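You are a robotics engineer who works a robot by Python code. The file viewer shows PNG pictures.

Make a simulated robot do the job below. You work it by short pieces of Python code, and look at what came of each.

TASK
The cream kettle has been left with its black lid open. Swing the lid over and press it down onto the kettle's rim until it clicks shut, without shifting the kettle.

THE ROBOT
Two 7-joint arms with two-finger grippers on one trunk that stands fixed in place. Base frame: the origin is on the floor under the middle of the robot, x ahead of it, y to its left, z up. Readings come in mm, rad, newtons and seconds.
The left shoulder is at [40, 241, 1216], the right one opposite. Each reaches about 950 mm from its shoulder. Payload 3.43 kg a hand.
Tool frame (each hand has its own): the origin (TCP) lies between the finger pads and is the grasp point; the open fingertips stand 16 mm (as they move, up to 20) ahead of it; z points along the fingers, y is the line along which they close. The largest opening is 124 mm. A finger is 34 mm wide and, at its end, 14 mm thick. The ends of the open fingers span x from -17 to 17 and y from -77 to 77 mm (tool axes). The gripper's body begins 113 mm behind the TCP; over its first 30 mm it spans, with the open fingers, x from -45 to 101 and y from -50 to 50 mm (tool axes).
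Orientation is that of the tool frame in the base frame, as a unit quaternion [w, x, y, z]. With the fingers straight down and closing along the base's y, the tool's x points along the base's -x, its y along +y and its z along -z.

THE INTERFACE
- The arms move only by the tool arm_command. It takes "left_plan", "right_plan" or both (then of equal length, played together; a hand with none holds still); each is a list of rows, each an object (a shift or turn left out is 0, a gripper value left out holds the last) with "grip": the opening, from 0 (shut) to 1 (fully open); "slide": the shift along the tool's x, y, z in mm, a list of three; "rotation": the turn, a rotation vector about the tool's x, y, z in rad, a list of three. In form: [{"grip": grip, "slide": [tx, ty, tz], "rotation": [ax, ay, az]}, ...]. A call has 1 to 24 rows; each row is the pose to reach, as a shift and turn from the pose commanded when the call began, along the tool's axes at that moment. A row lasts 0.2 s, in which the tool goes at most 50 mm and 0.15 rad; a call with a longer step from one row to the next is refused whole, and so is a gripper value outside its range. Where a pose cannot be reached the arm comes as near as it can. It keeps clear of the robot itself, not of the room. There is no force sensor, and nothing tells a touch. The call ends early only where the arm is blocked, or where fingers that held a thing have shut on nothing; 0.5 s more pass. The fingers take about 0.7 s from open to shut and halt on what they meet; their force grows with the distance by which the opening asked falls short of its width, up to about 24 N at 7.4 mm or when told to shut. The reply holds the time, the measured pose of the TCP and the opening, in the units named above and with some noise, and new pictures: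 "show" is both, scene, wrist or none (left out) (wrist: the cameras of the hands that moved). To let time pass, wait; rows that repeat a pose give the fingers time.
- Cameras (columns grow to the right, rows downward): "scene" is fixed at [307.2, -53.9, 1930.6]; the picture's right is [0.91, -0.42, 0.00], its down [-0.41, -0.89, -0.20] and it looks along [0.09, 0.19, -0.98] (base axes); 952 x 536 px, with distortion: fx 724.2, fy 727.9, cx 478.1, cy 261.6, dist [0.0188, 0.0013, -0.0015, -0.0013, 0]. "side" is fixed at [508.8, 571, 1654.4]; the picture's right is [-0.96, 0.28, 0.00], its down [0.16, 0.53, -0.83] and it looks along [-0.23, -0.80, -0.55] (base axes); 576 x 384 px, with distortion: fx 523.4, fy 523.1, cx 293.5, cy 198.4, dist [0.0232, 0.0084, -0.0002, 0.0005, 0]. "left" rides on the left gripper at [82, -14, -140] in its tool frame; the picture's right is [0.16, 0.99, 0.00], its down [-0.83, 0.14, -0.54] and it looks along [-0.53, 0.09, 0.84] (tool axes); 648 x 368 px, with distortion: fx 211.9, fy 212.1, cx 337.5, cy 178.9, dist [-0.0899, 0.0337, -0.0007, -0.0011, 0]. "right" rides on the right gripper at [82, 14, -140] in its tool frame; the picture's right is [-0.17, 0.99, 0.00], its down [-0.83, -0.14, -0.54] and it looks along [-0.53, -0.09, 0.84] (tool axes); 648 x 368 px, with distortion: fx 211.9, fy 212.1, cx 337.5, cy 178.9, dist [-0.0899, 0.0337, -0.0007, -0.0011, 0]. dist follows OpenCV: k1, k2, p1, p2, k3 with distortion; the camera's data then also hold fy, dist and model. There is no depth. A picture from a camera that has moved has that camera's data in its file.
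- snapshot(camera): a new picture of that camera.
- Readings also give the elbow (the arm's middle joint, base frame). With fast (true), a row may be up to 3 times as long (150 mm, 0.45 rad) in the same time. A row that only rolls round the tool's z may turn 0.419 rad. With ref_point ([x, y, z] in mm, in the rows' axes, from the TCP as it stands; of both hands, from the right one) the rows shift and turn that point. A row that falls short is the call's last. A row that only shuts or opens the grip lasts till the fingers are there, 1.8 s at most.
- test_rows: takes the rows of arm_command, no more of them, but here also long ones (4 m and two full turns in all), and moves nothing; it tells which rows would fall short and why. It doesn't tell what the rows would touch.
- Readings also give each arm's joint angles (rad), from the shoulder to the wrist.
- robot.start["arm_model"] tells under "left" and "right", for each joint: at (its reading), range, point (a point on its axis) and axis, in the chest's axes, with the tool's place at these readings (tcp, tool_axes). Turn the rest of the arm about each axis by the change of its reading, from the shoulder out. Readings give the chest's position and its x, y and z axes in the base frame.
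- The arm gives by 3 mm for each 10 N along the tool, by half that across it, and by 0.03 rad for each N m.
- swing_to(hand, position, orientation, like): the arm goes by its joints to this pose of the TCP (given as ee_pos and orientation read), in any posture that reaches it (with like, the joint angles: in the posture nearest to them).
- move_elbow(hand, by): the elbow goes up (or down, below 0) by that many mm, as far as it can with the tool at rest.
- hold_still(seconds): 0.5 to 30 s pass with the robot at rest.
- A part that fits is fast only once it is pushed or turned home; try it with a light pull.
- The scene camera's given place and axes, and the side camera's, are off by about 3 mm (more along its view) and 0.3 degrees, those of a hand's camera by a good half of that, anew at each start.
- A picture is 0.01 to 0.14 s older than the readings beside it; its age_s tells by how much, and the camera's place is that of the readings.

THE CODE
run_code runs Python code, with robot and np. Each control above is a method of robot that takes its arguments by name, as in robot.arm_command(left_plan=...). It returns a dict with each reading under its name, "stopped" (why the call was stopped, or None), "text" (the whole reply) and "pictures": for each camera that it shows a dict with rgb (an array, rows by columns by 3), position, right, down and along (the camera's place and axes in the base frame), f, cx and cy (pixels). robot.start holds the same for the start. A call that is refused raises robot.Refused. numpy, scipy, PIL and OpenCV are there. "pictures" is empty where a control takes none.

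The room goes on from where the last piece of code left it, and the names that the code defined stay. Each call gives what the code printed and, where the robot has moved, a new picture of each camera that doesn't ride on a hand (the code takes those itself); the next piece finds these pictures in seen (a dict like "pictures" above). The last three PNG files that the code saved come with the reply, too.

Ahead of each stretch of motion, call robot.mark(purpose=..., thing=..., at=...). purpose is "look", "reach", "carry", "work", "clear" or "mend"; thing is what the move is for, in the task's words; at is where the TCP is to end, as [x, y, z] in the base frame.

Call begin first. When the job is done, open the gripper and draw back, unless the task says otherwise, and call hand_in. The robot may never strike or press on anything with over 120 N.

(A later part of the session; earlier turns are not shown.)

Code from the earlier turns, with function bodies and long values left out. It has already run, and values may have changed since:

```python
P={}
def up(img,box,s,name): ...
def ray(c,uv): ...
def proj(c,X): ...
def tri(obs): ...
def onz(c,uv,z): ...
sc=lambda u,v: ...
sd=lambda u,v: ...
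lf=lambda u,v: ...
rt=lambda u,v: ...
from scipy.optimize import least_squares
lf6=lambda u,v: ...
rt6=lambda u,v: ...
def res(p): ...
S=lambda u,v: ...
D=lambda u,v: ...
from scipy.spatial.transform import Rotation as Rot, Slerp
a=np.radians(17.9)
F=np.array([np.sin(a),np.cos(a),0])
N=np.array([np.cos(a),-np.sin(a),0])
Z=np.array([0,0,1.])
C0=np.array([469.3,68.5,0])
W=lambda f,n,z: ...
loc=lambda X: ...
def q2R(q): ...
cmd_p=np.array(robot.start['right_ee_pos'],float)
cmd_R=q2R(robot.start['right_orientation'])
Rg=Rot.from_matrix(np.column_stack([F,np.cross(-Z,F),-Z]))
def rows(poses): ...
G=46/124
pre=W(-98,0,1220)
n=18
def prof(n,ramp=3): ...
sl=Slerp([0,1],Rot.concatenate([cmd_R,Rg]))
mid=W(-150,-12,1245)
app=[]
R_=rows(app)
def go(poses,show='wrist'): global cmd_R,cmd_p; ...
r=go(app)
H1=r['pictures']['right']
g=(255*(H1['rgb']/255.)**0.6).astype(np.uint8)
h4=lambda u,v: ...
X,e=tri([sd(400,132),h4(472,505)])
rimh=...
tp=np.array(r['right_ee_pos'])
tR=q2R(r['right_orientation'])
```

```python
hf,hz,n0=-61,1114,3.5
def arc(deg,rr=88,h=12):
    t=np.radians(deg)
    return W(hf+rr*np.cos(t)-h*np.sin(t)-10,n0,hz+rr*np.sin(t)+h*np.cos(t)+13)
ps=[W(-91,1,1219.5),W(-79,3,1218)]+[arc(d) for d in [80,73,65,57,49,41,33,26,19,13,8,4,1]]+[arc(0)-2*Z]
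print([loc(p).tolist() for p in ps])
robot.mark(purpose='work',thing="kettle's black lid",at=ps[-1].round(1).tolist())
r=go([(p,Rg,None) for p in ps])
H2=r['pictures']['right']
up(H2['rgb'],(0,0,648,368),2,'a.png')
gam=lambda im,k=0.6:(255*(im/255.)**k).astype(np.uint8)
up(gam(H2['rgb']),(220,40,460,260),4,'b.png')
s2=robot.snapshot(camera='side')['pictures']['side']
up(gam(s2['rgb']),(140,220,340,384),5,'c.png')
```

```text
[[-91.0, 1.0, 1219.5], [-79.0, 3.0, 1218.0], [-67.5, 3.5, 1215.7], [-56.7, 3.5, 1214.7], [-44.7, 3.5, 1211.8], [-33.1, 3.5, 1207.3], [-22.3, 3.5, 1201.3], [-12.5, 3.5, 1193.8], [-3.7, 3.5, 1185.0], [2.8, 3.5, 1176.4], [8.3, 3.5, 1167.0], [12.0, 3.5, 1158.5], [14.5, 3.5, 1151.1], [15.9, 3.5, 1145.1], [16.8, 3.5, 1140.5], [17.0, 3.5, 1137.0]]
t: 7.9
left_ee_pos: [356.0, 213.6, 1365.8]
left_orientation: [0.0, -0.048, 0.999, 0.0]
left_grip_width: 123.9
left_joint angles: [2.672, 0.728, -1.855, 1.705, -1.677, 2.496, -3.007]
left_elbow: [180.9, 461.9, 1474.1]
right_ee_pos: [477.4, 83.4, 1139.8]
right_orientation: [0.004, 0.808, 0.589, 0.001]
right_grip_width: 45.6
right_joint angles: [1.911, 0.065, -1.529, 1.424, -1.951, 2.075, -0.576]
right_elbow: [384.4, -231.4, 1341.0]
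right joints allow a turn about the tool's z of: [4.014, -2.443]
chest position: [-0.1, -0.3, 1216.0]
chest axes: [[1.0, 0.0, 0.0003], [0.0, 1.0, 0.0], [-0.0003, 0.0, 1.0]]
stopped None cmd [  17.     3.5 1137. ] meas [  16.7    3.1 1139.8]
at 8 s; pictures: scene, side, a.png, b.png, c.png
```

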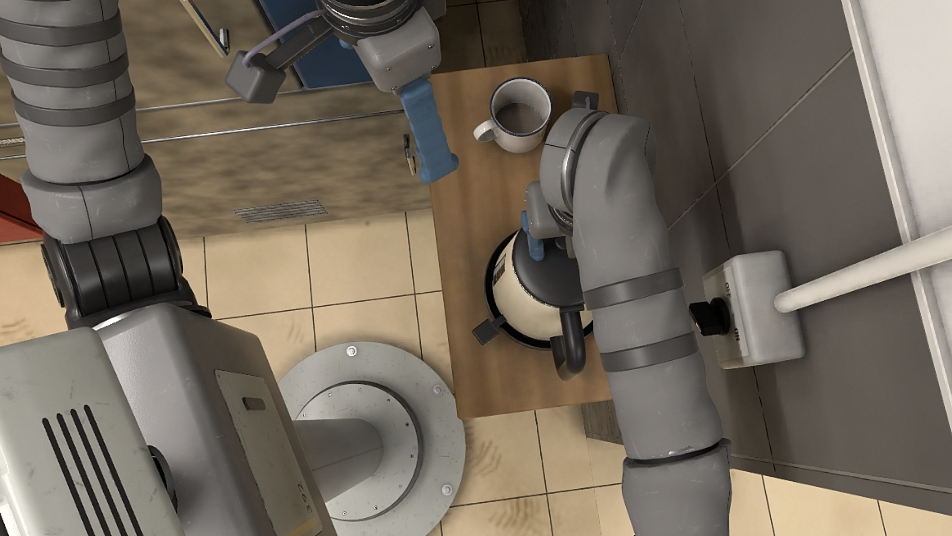

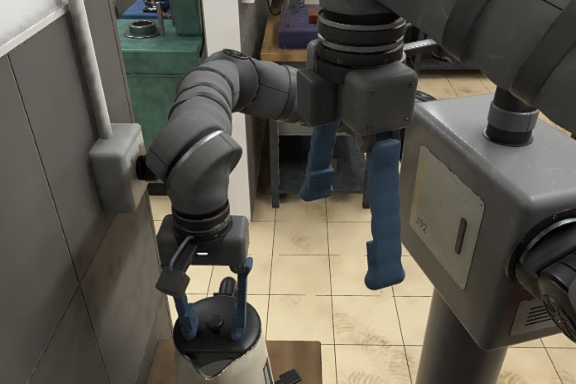

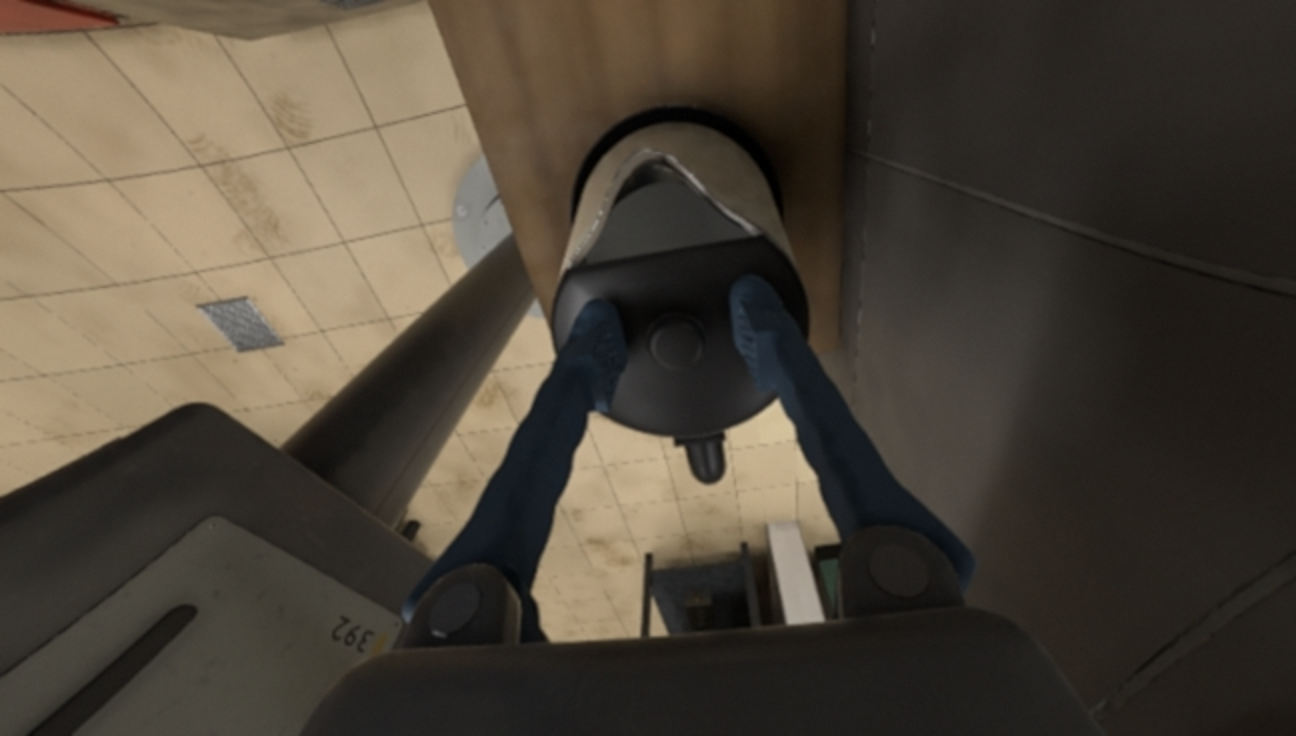

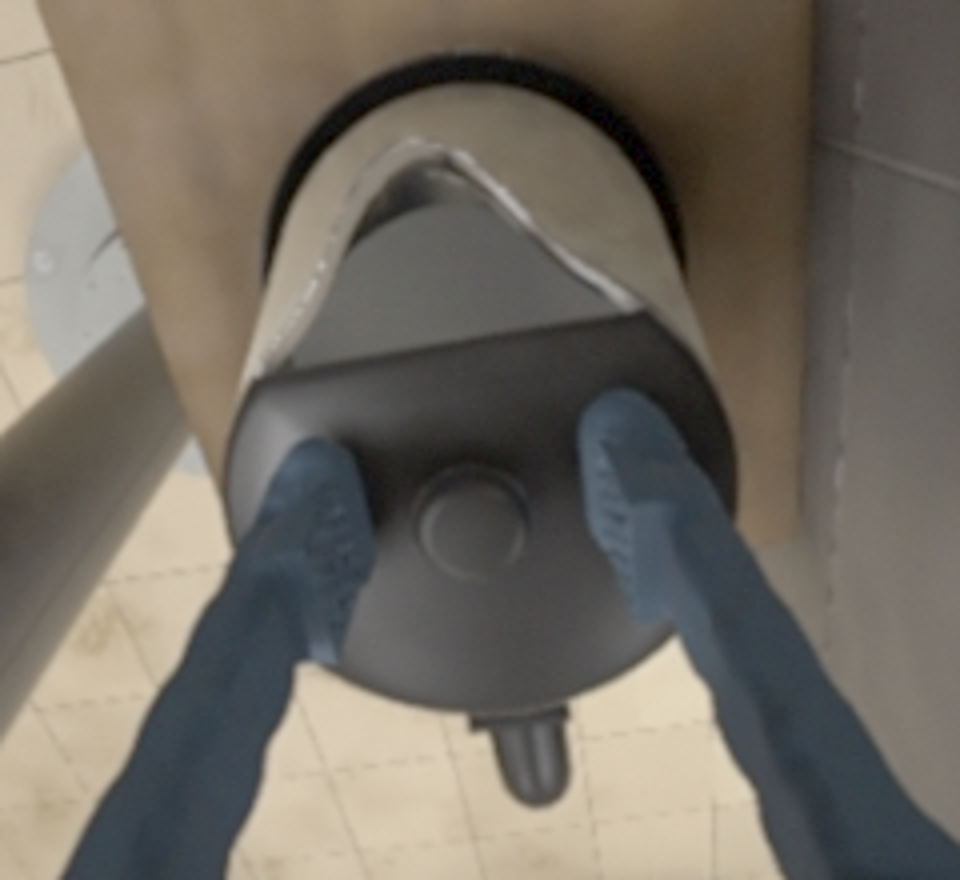

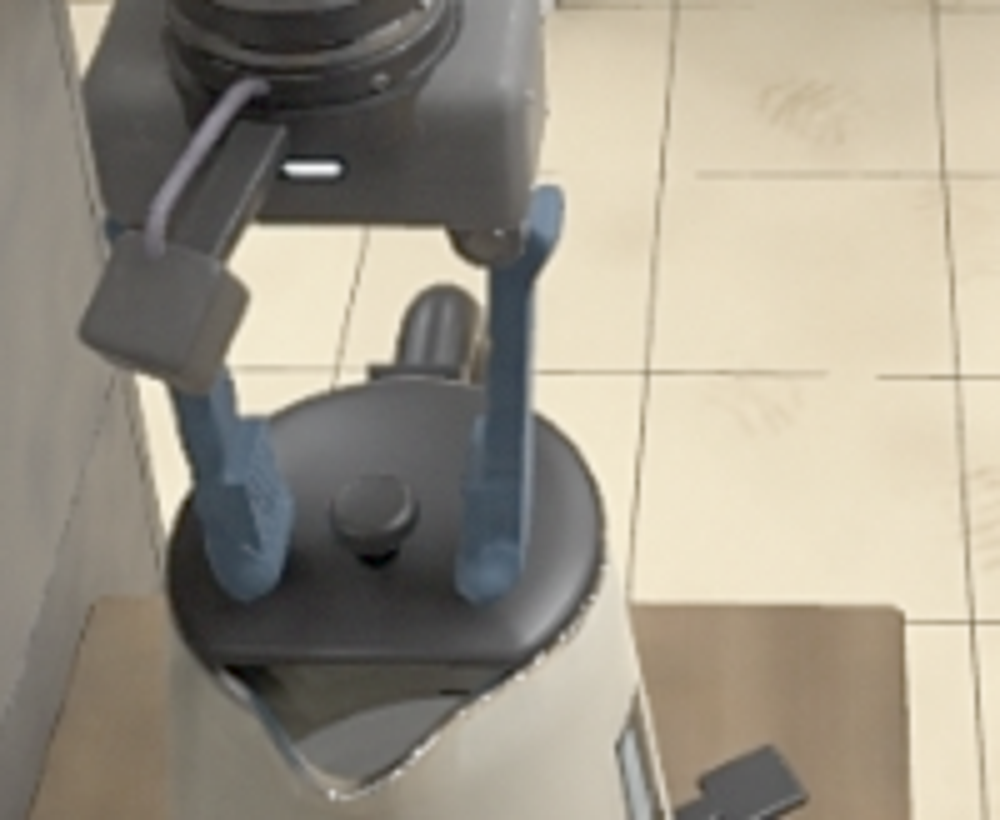

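```python
p0=cmd_p.copy()
robot.mark(purpose='work',thing="kettle's black lid",at=(p0-5*Z).round(1).tolist())
r=go([(p0-d*Z,Rg,None) for d in (2,4,5)])
H3=r['pictures']['right']
s3=robot.snapshot(camera='side')['pictures']['side']
l3=robot.snapshot(camera='left')['pictures']['left']
up(gam(H3['rgb']),(220,40,460,260),4,'a.png')
up(gam(np.vstack([s2['rgb'][300:384,160:280],s3['rgb'][300:384,160:280]])),(0,0,120,168),7,'b.png')
up(gam(l3['rgb'],.8),(170,50,330,190),6,'c.png')
```

```text
t: 8.8
left_ee_pos: [356.0, 213.5, 1367.2]
left_orientation: [0.0, -0.048, 0.999, 0.0]
left_grip_width: 123.9
left_joint angles: [2.672, 0.728, -1.855, 1.705, -1.677, 2.496, -3.007]
left_elbow: [180.9, 461.9, 1474.1]
right_ee_pos: [477.4, 83.5, 1139.7]
right_orientation: [0.004, 0.808, 0.589, 0.001]
right_grip_width: 45.6
right_joint angles: [1.911, 0.065, -1.531, 1.424, -1.951, 2.073, -0.576]
right_elbow: [384.4, -231.4, 1341.0]
right joints allow a turn about the tool's z of: [4.014, -2.443]
chest position: [-0.8, 0.7, 1216.0]
chest axes: [[1.0, 0.0, 0.0005], [0.0, 1.0, 0.0001], [-0.0005, -0.0001, 1.0]]
stopped None cmd [  17.     3.5 1132. ] meas [  16.8    3.1 1139.7]
at 9 s; pictures: scene, side, a.png, b.png, c.png
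```

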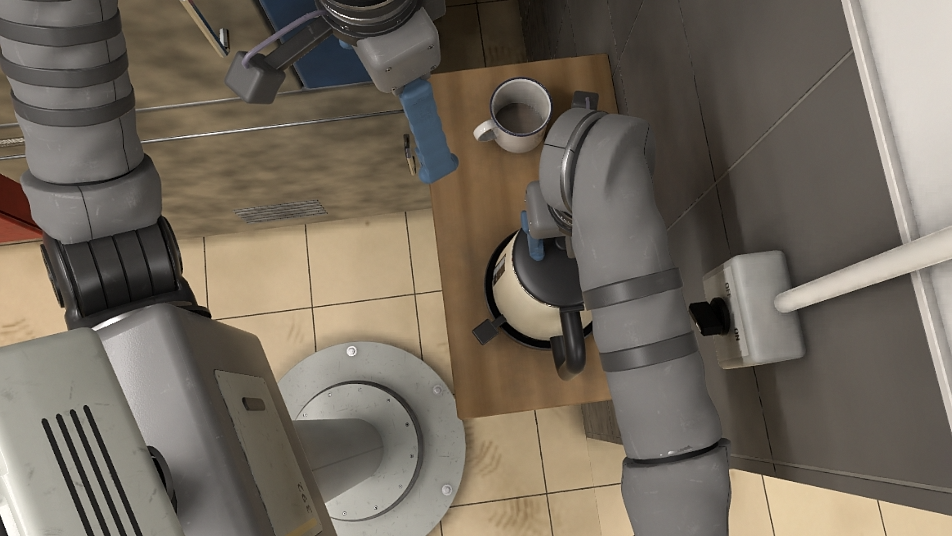

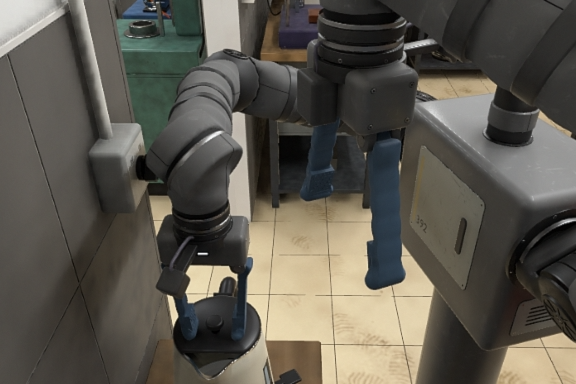

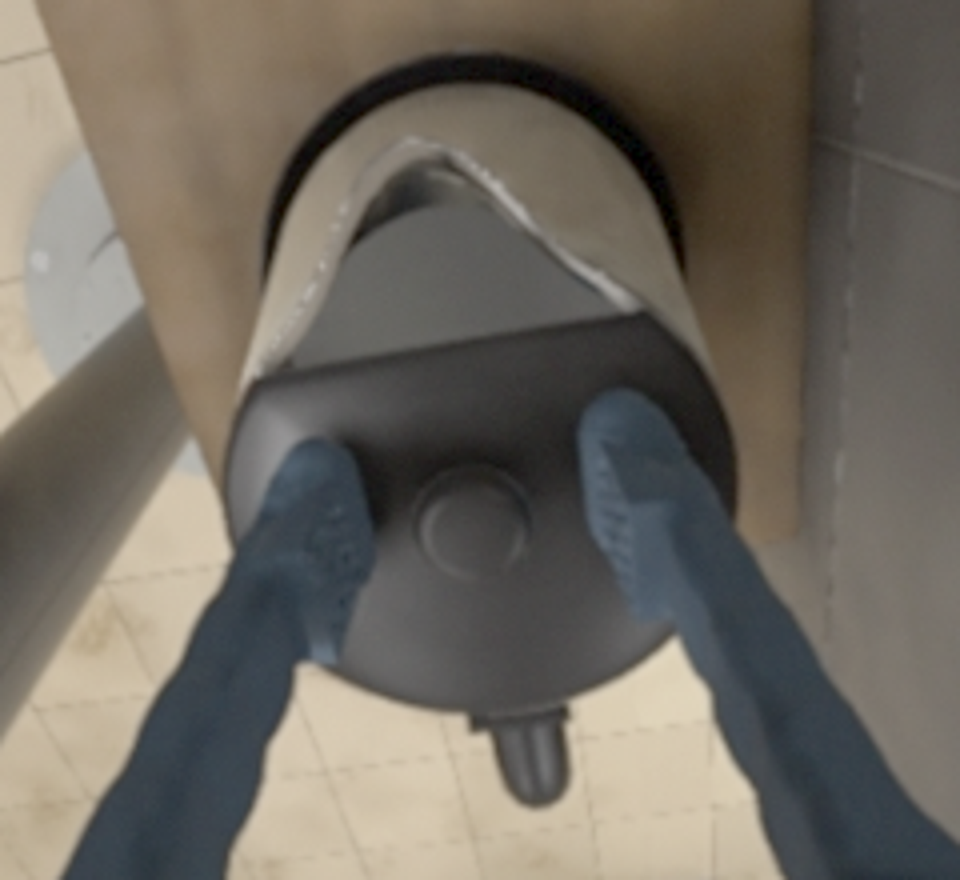

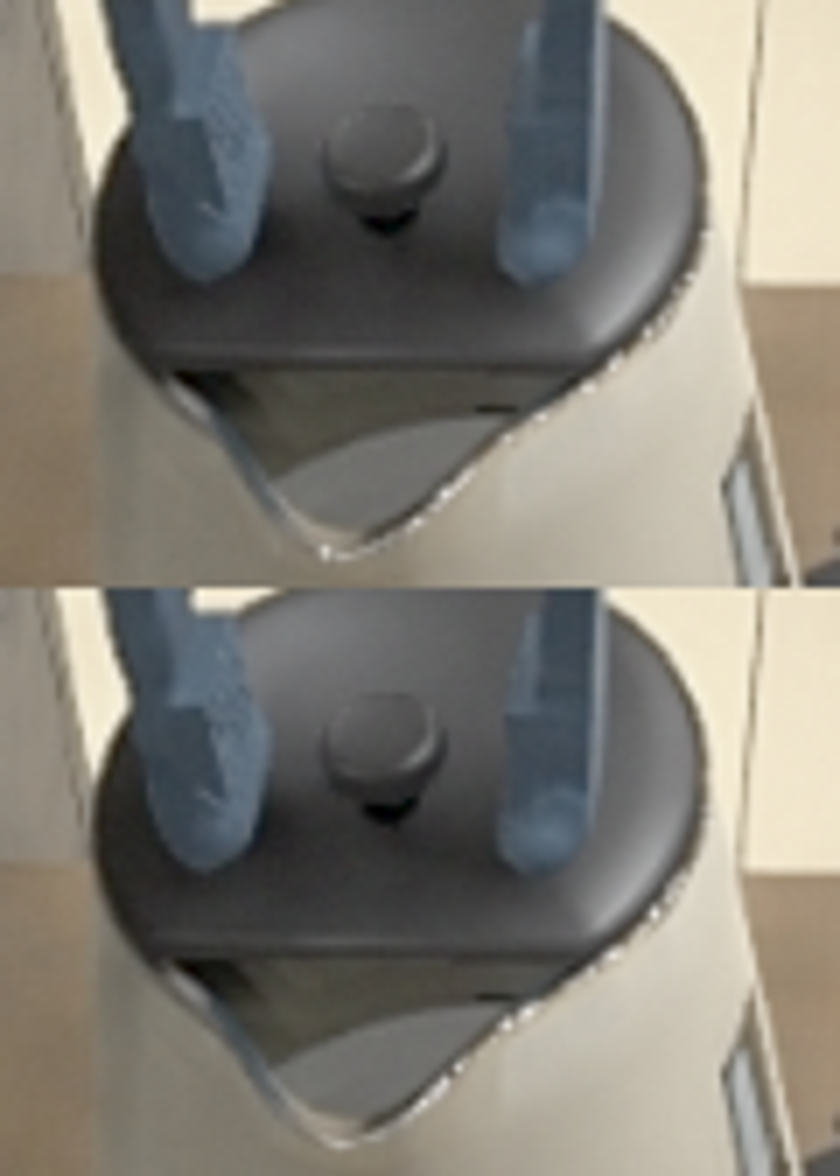

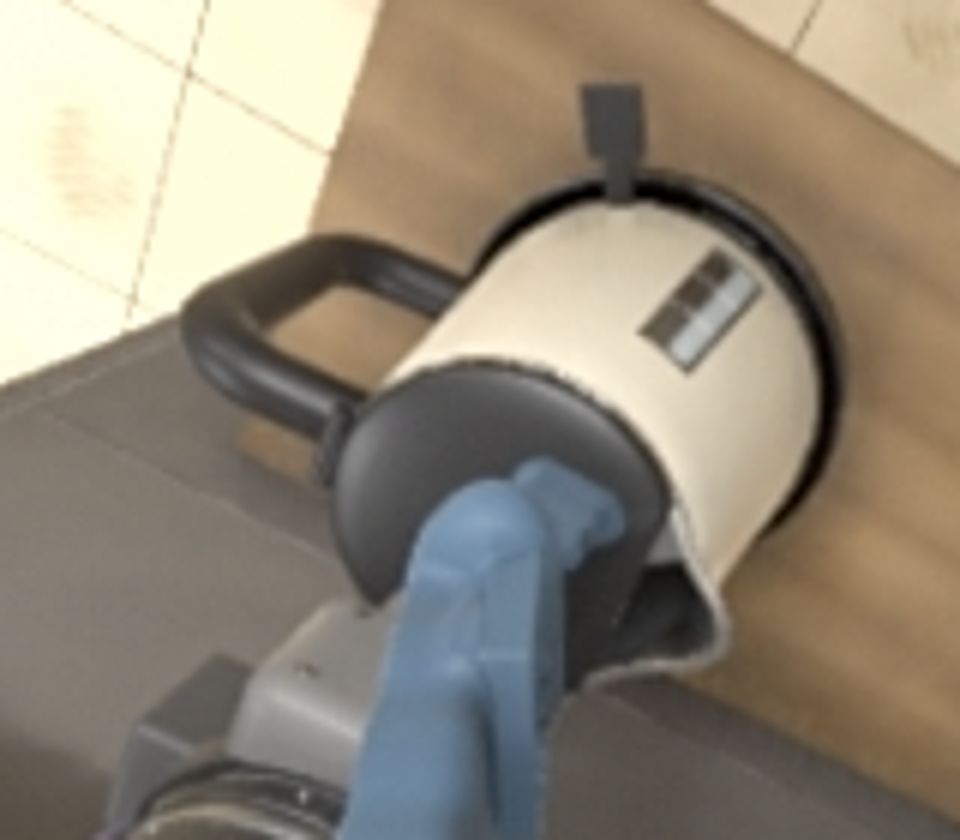

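```python
s7=lambda u,v:(s3,(160+(u+.5)/7-.5-2,300+(v-588+.5)/7-.5+3.4))
h3=lambda u,v:(H3,(220+(u+.5)/4-.5,40+(v+.5)/4-.5))
s5=lambda u,v:(s3,(140+(u+.5)/5-.5-2,220+(v+.5)/5-.5+3.4))
for nm,o in [('lid corner -n',[s7(590,957),h3(256,378)]),('lid corner +n',[s7(152,955),h3(650,310)]),('spout tip',[s7(340,1148),h3(412,138)]),('hinge +n',[s5(370,370),h3(568,716)]),('hinge -n',[s5(468,370),h3(472,724)]),('knob top',[s7(383,725),h3(472,530)])]:
    X,e=tri(o);print(nm,loc(X),e)
A=np.mean([robot.snapshot(camera='side')['pictures']['side']['rgb'] for _ in range(4)],0)
up(gam(np.vstack([P['side']['rgb'][320:384,165:275],A[320:384,165:275]])),(0,0,110,128),9,'b.png')
```

```text
lid corner -n [  42.   -37.8 1110.6] [0.7, 0.7]
lid corner +n [  42.5   44.2 1109.9] [1.6, 1.6]
spout tip [  81.5    2.9 1106.9] [1.4, 1.4]
hinge +n [ -64.1   17.5 1110.6] [0.3, 0.3]
hinge -n [ -69.7   -9.9 1104.4] [0.7, 0.7]
knob top [  13.4    2.9 1139. ] [1.4, 1.4]
at 9 s; pictures: b.png
```

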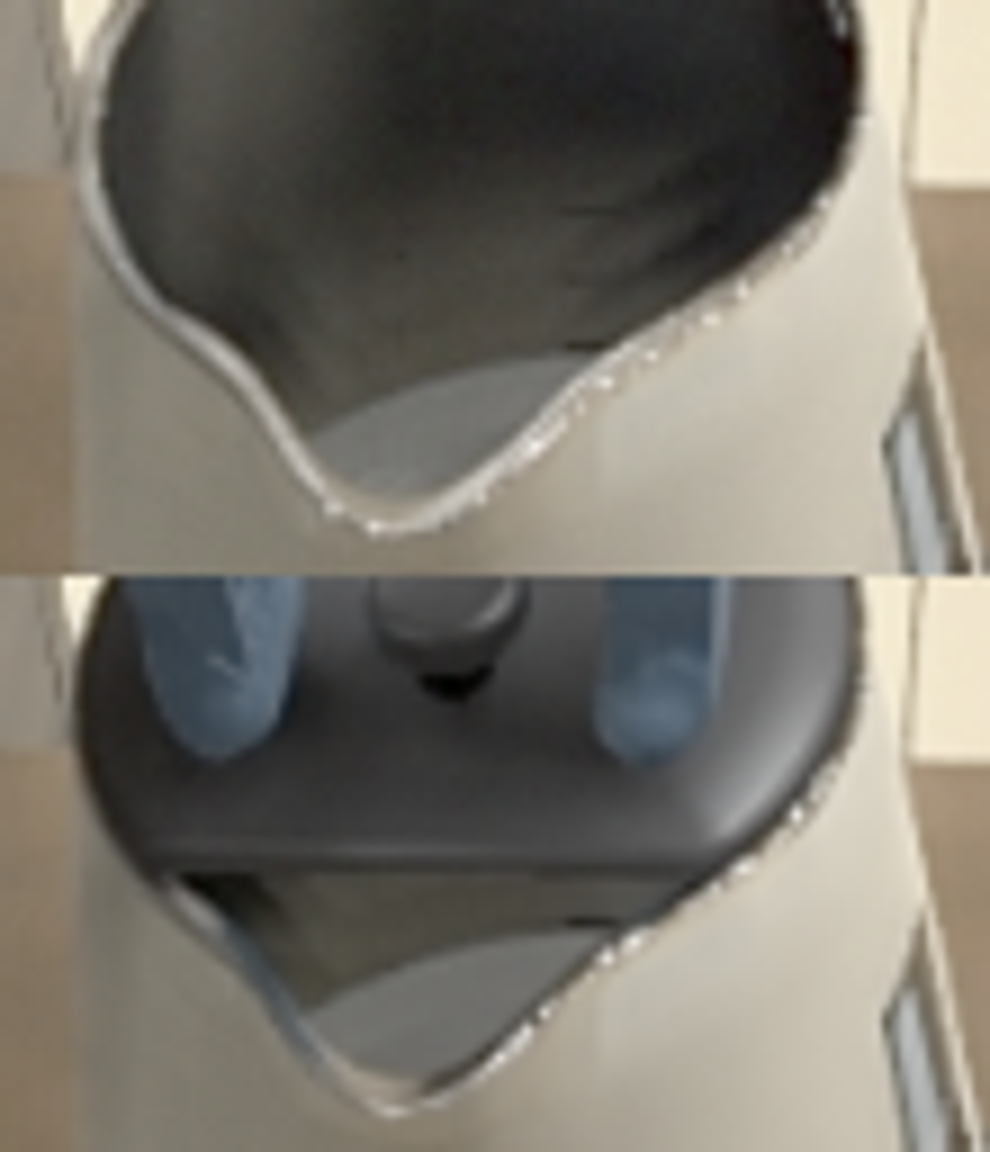

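```python
p0=cmd_p.copy()
robot.mark(purpose='clear',thing="kettle's black lid",at=(p0+105*Z).round(1).tolist())
r=go([(p0+d*Z,Rg,g) for d,g in [(6,None),(18,None),(40,.55),(68,.75),(93,.92),(105,1)]])
H4=r['pictures']['right']
B=np.mean([robot.snapshot(camera='side')['pictures']['side']['rgb'] for _ in range(4)],0)
up(gam(np.vstack([A[300:384,165:275],B[300:384,165:275]])),(0,0,110,168),7,'b.png')
up(gam(H4['rgb']),(0,0,648,368),2,'a.png')
l4=robot.snapshot(camera='left')['pictures']['left']
up(np.hstack([P['left']['rgb'][50:190,170:330],l4['rgb'][50:190,170:330]]),(0,0,320,140),5,'c.png')
print(A[346:357,205:228].mean((1,2)).round(),B[346:357,205:228].mean((1,2)).round())
```

```text
t: 10.7
left_ee_pos: [356.0, 214.7, 1366.2]
left_orientation: [0.0, -0.048, 0.999, 0.0]
left_grip_width: 123.9
left_joint angles: [2.672, 0.728, -1.855, 1.705, -1.677, 2.496, -3.007]
left_elbow: [180.9, 461.9, 1474.1]
right_ee_pos: [476.3, 83.8, 1235.9]
right_orientation: [-0.002, 0.808, 0.589, 0.001]
right_grip_width: 123.9
right_joint angles: [2.098, 0.021, -1.541, 1.239, -1.861, 2.21, -0.764]
right_elbow: [355.9, -218.6, 1400.5]
right joints allow a turn about the tool's z of: [4.189, -2.269]
chest position: [0.8, 0.7, 1214.9]
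chest axes: [[1.0, 0.0, 0.0], [0.0, 1.0, 0.0], [0.0, 0.0, 1.0]]
stopped None cmd [  17.     3.5 1237. ] meas [  16.7    2.  1235.9]
[25. 26. 27. 30. 36. 26. 21. 29. 30. 30. 30.] [32. 33. 33. 34. 37. 27. 21. 30. 30. 30. 30.]
at 11 s; pictures: scene, side, b.png, a.png, c.png
```

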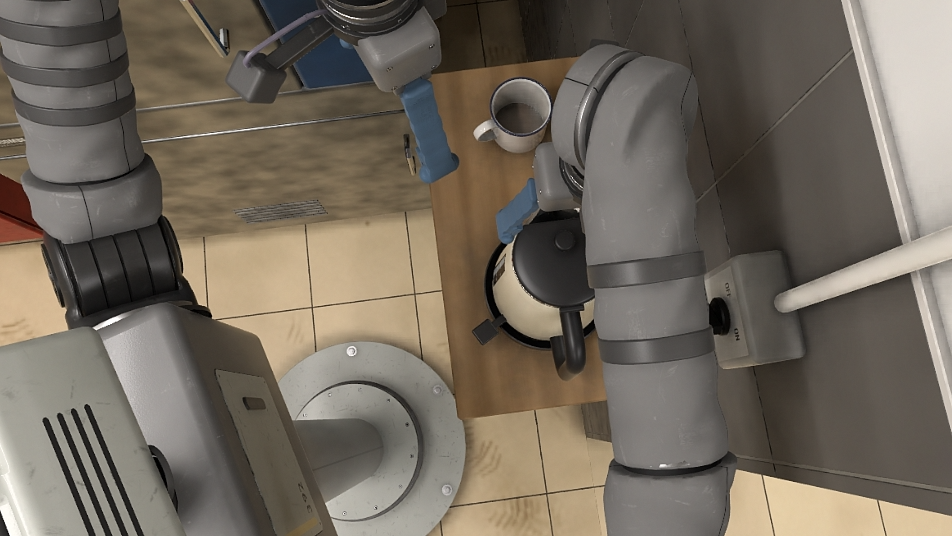

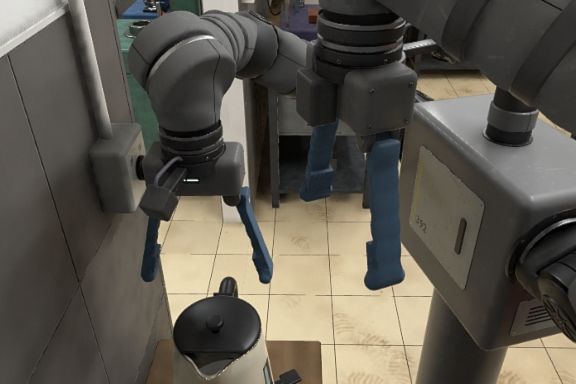

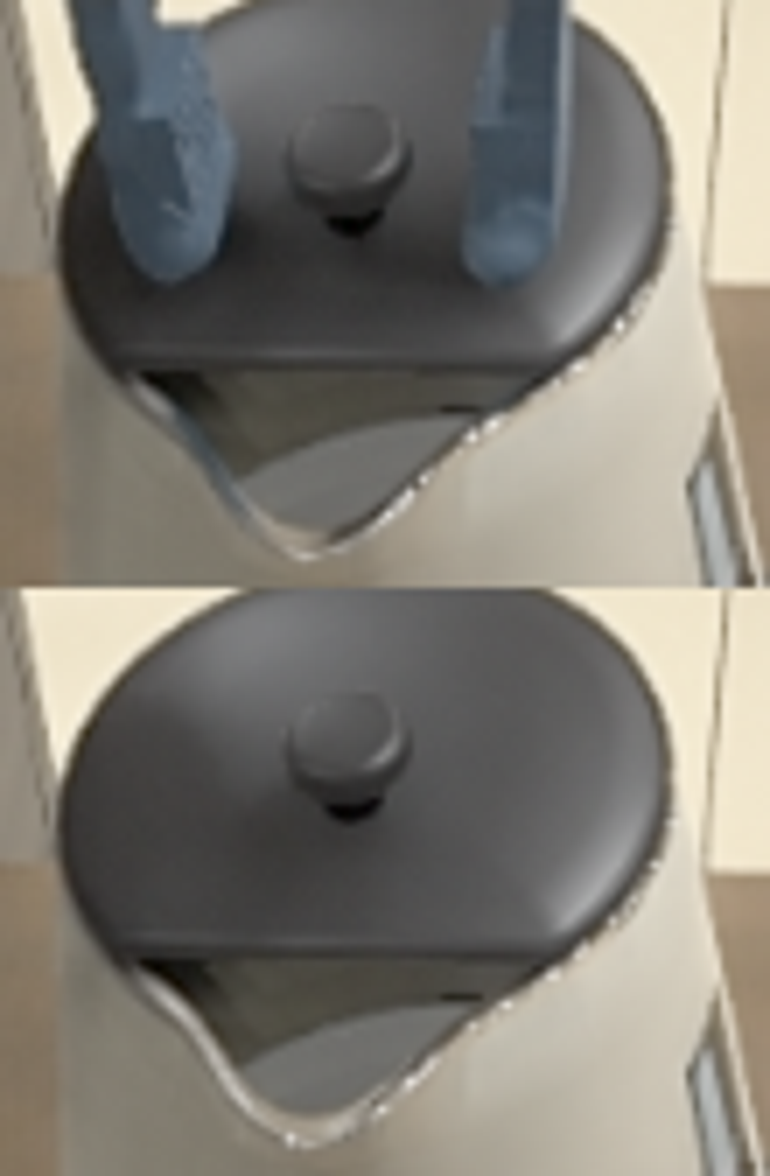

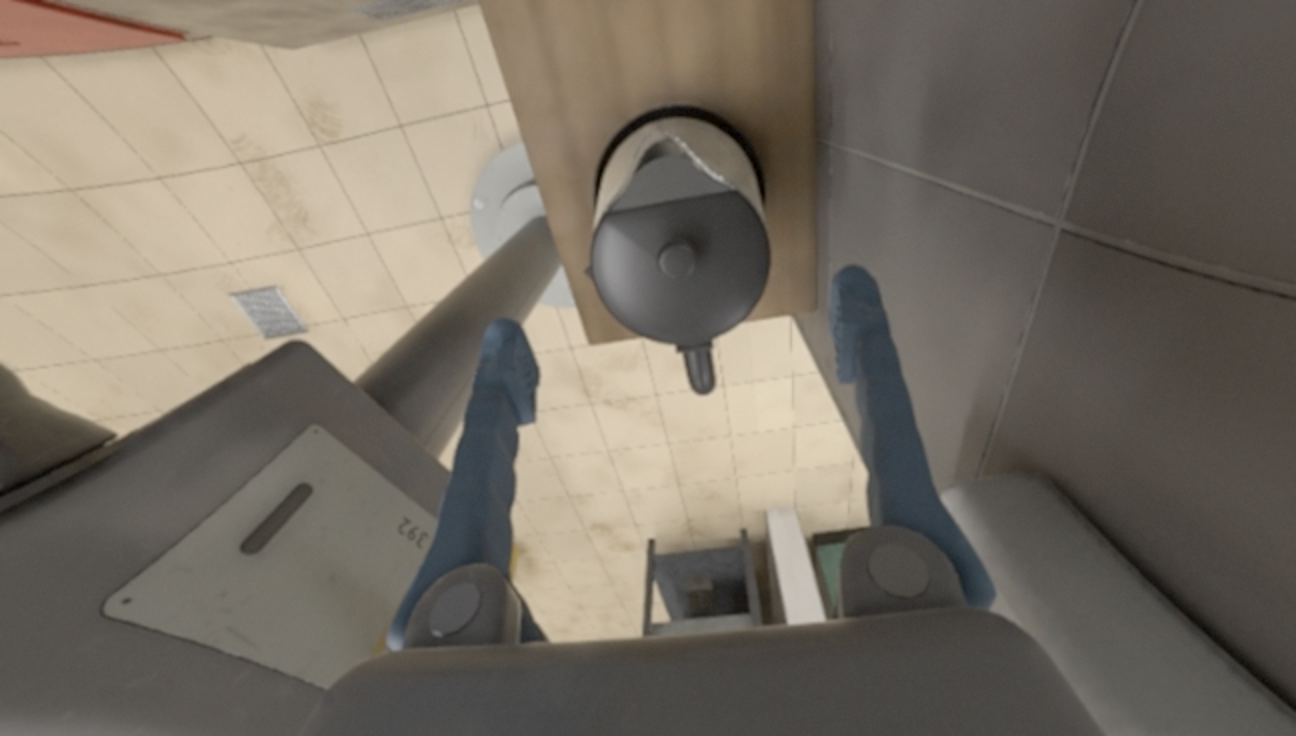

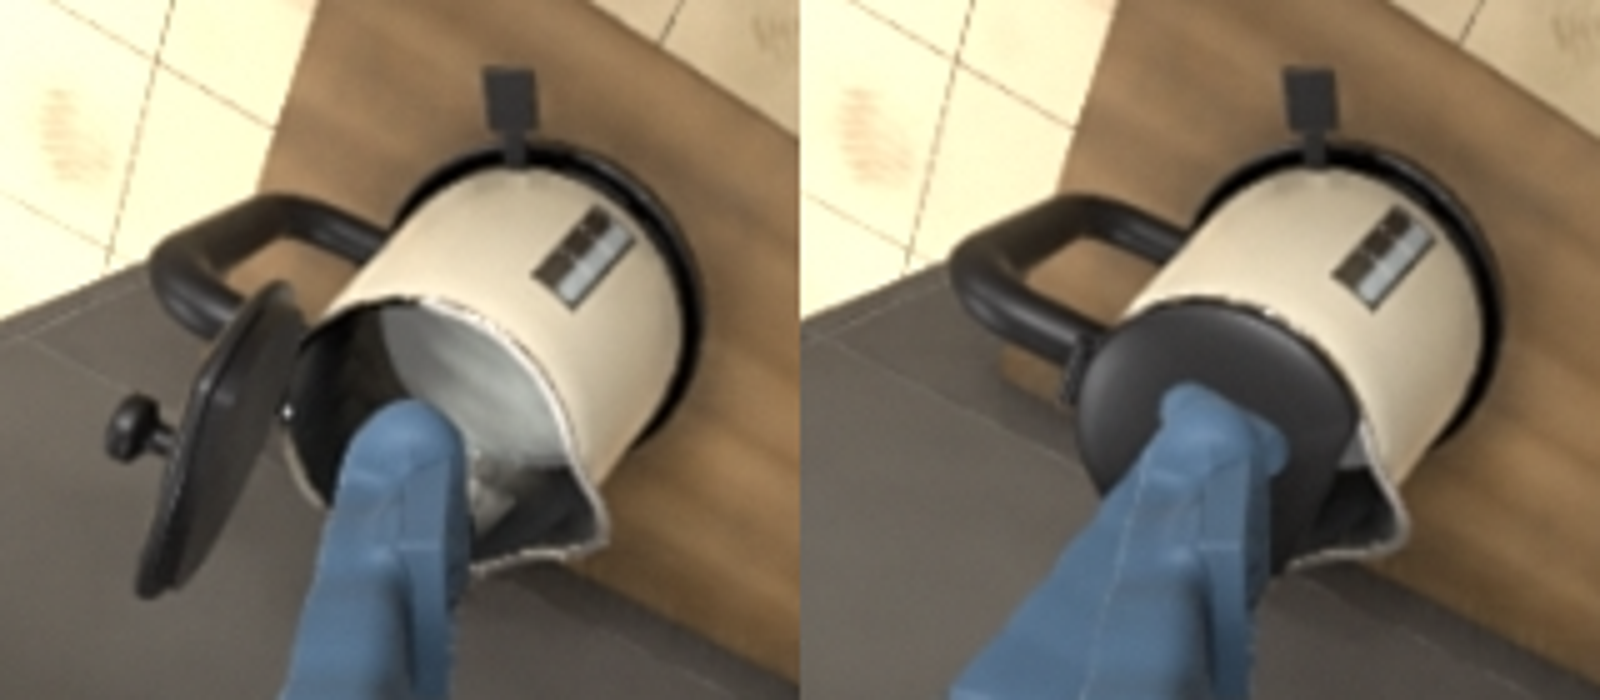

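Request:
hand_in()

```text
Handed in.
```

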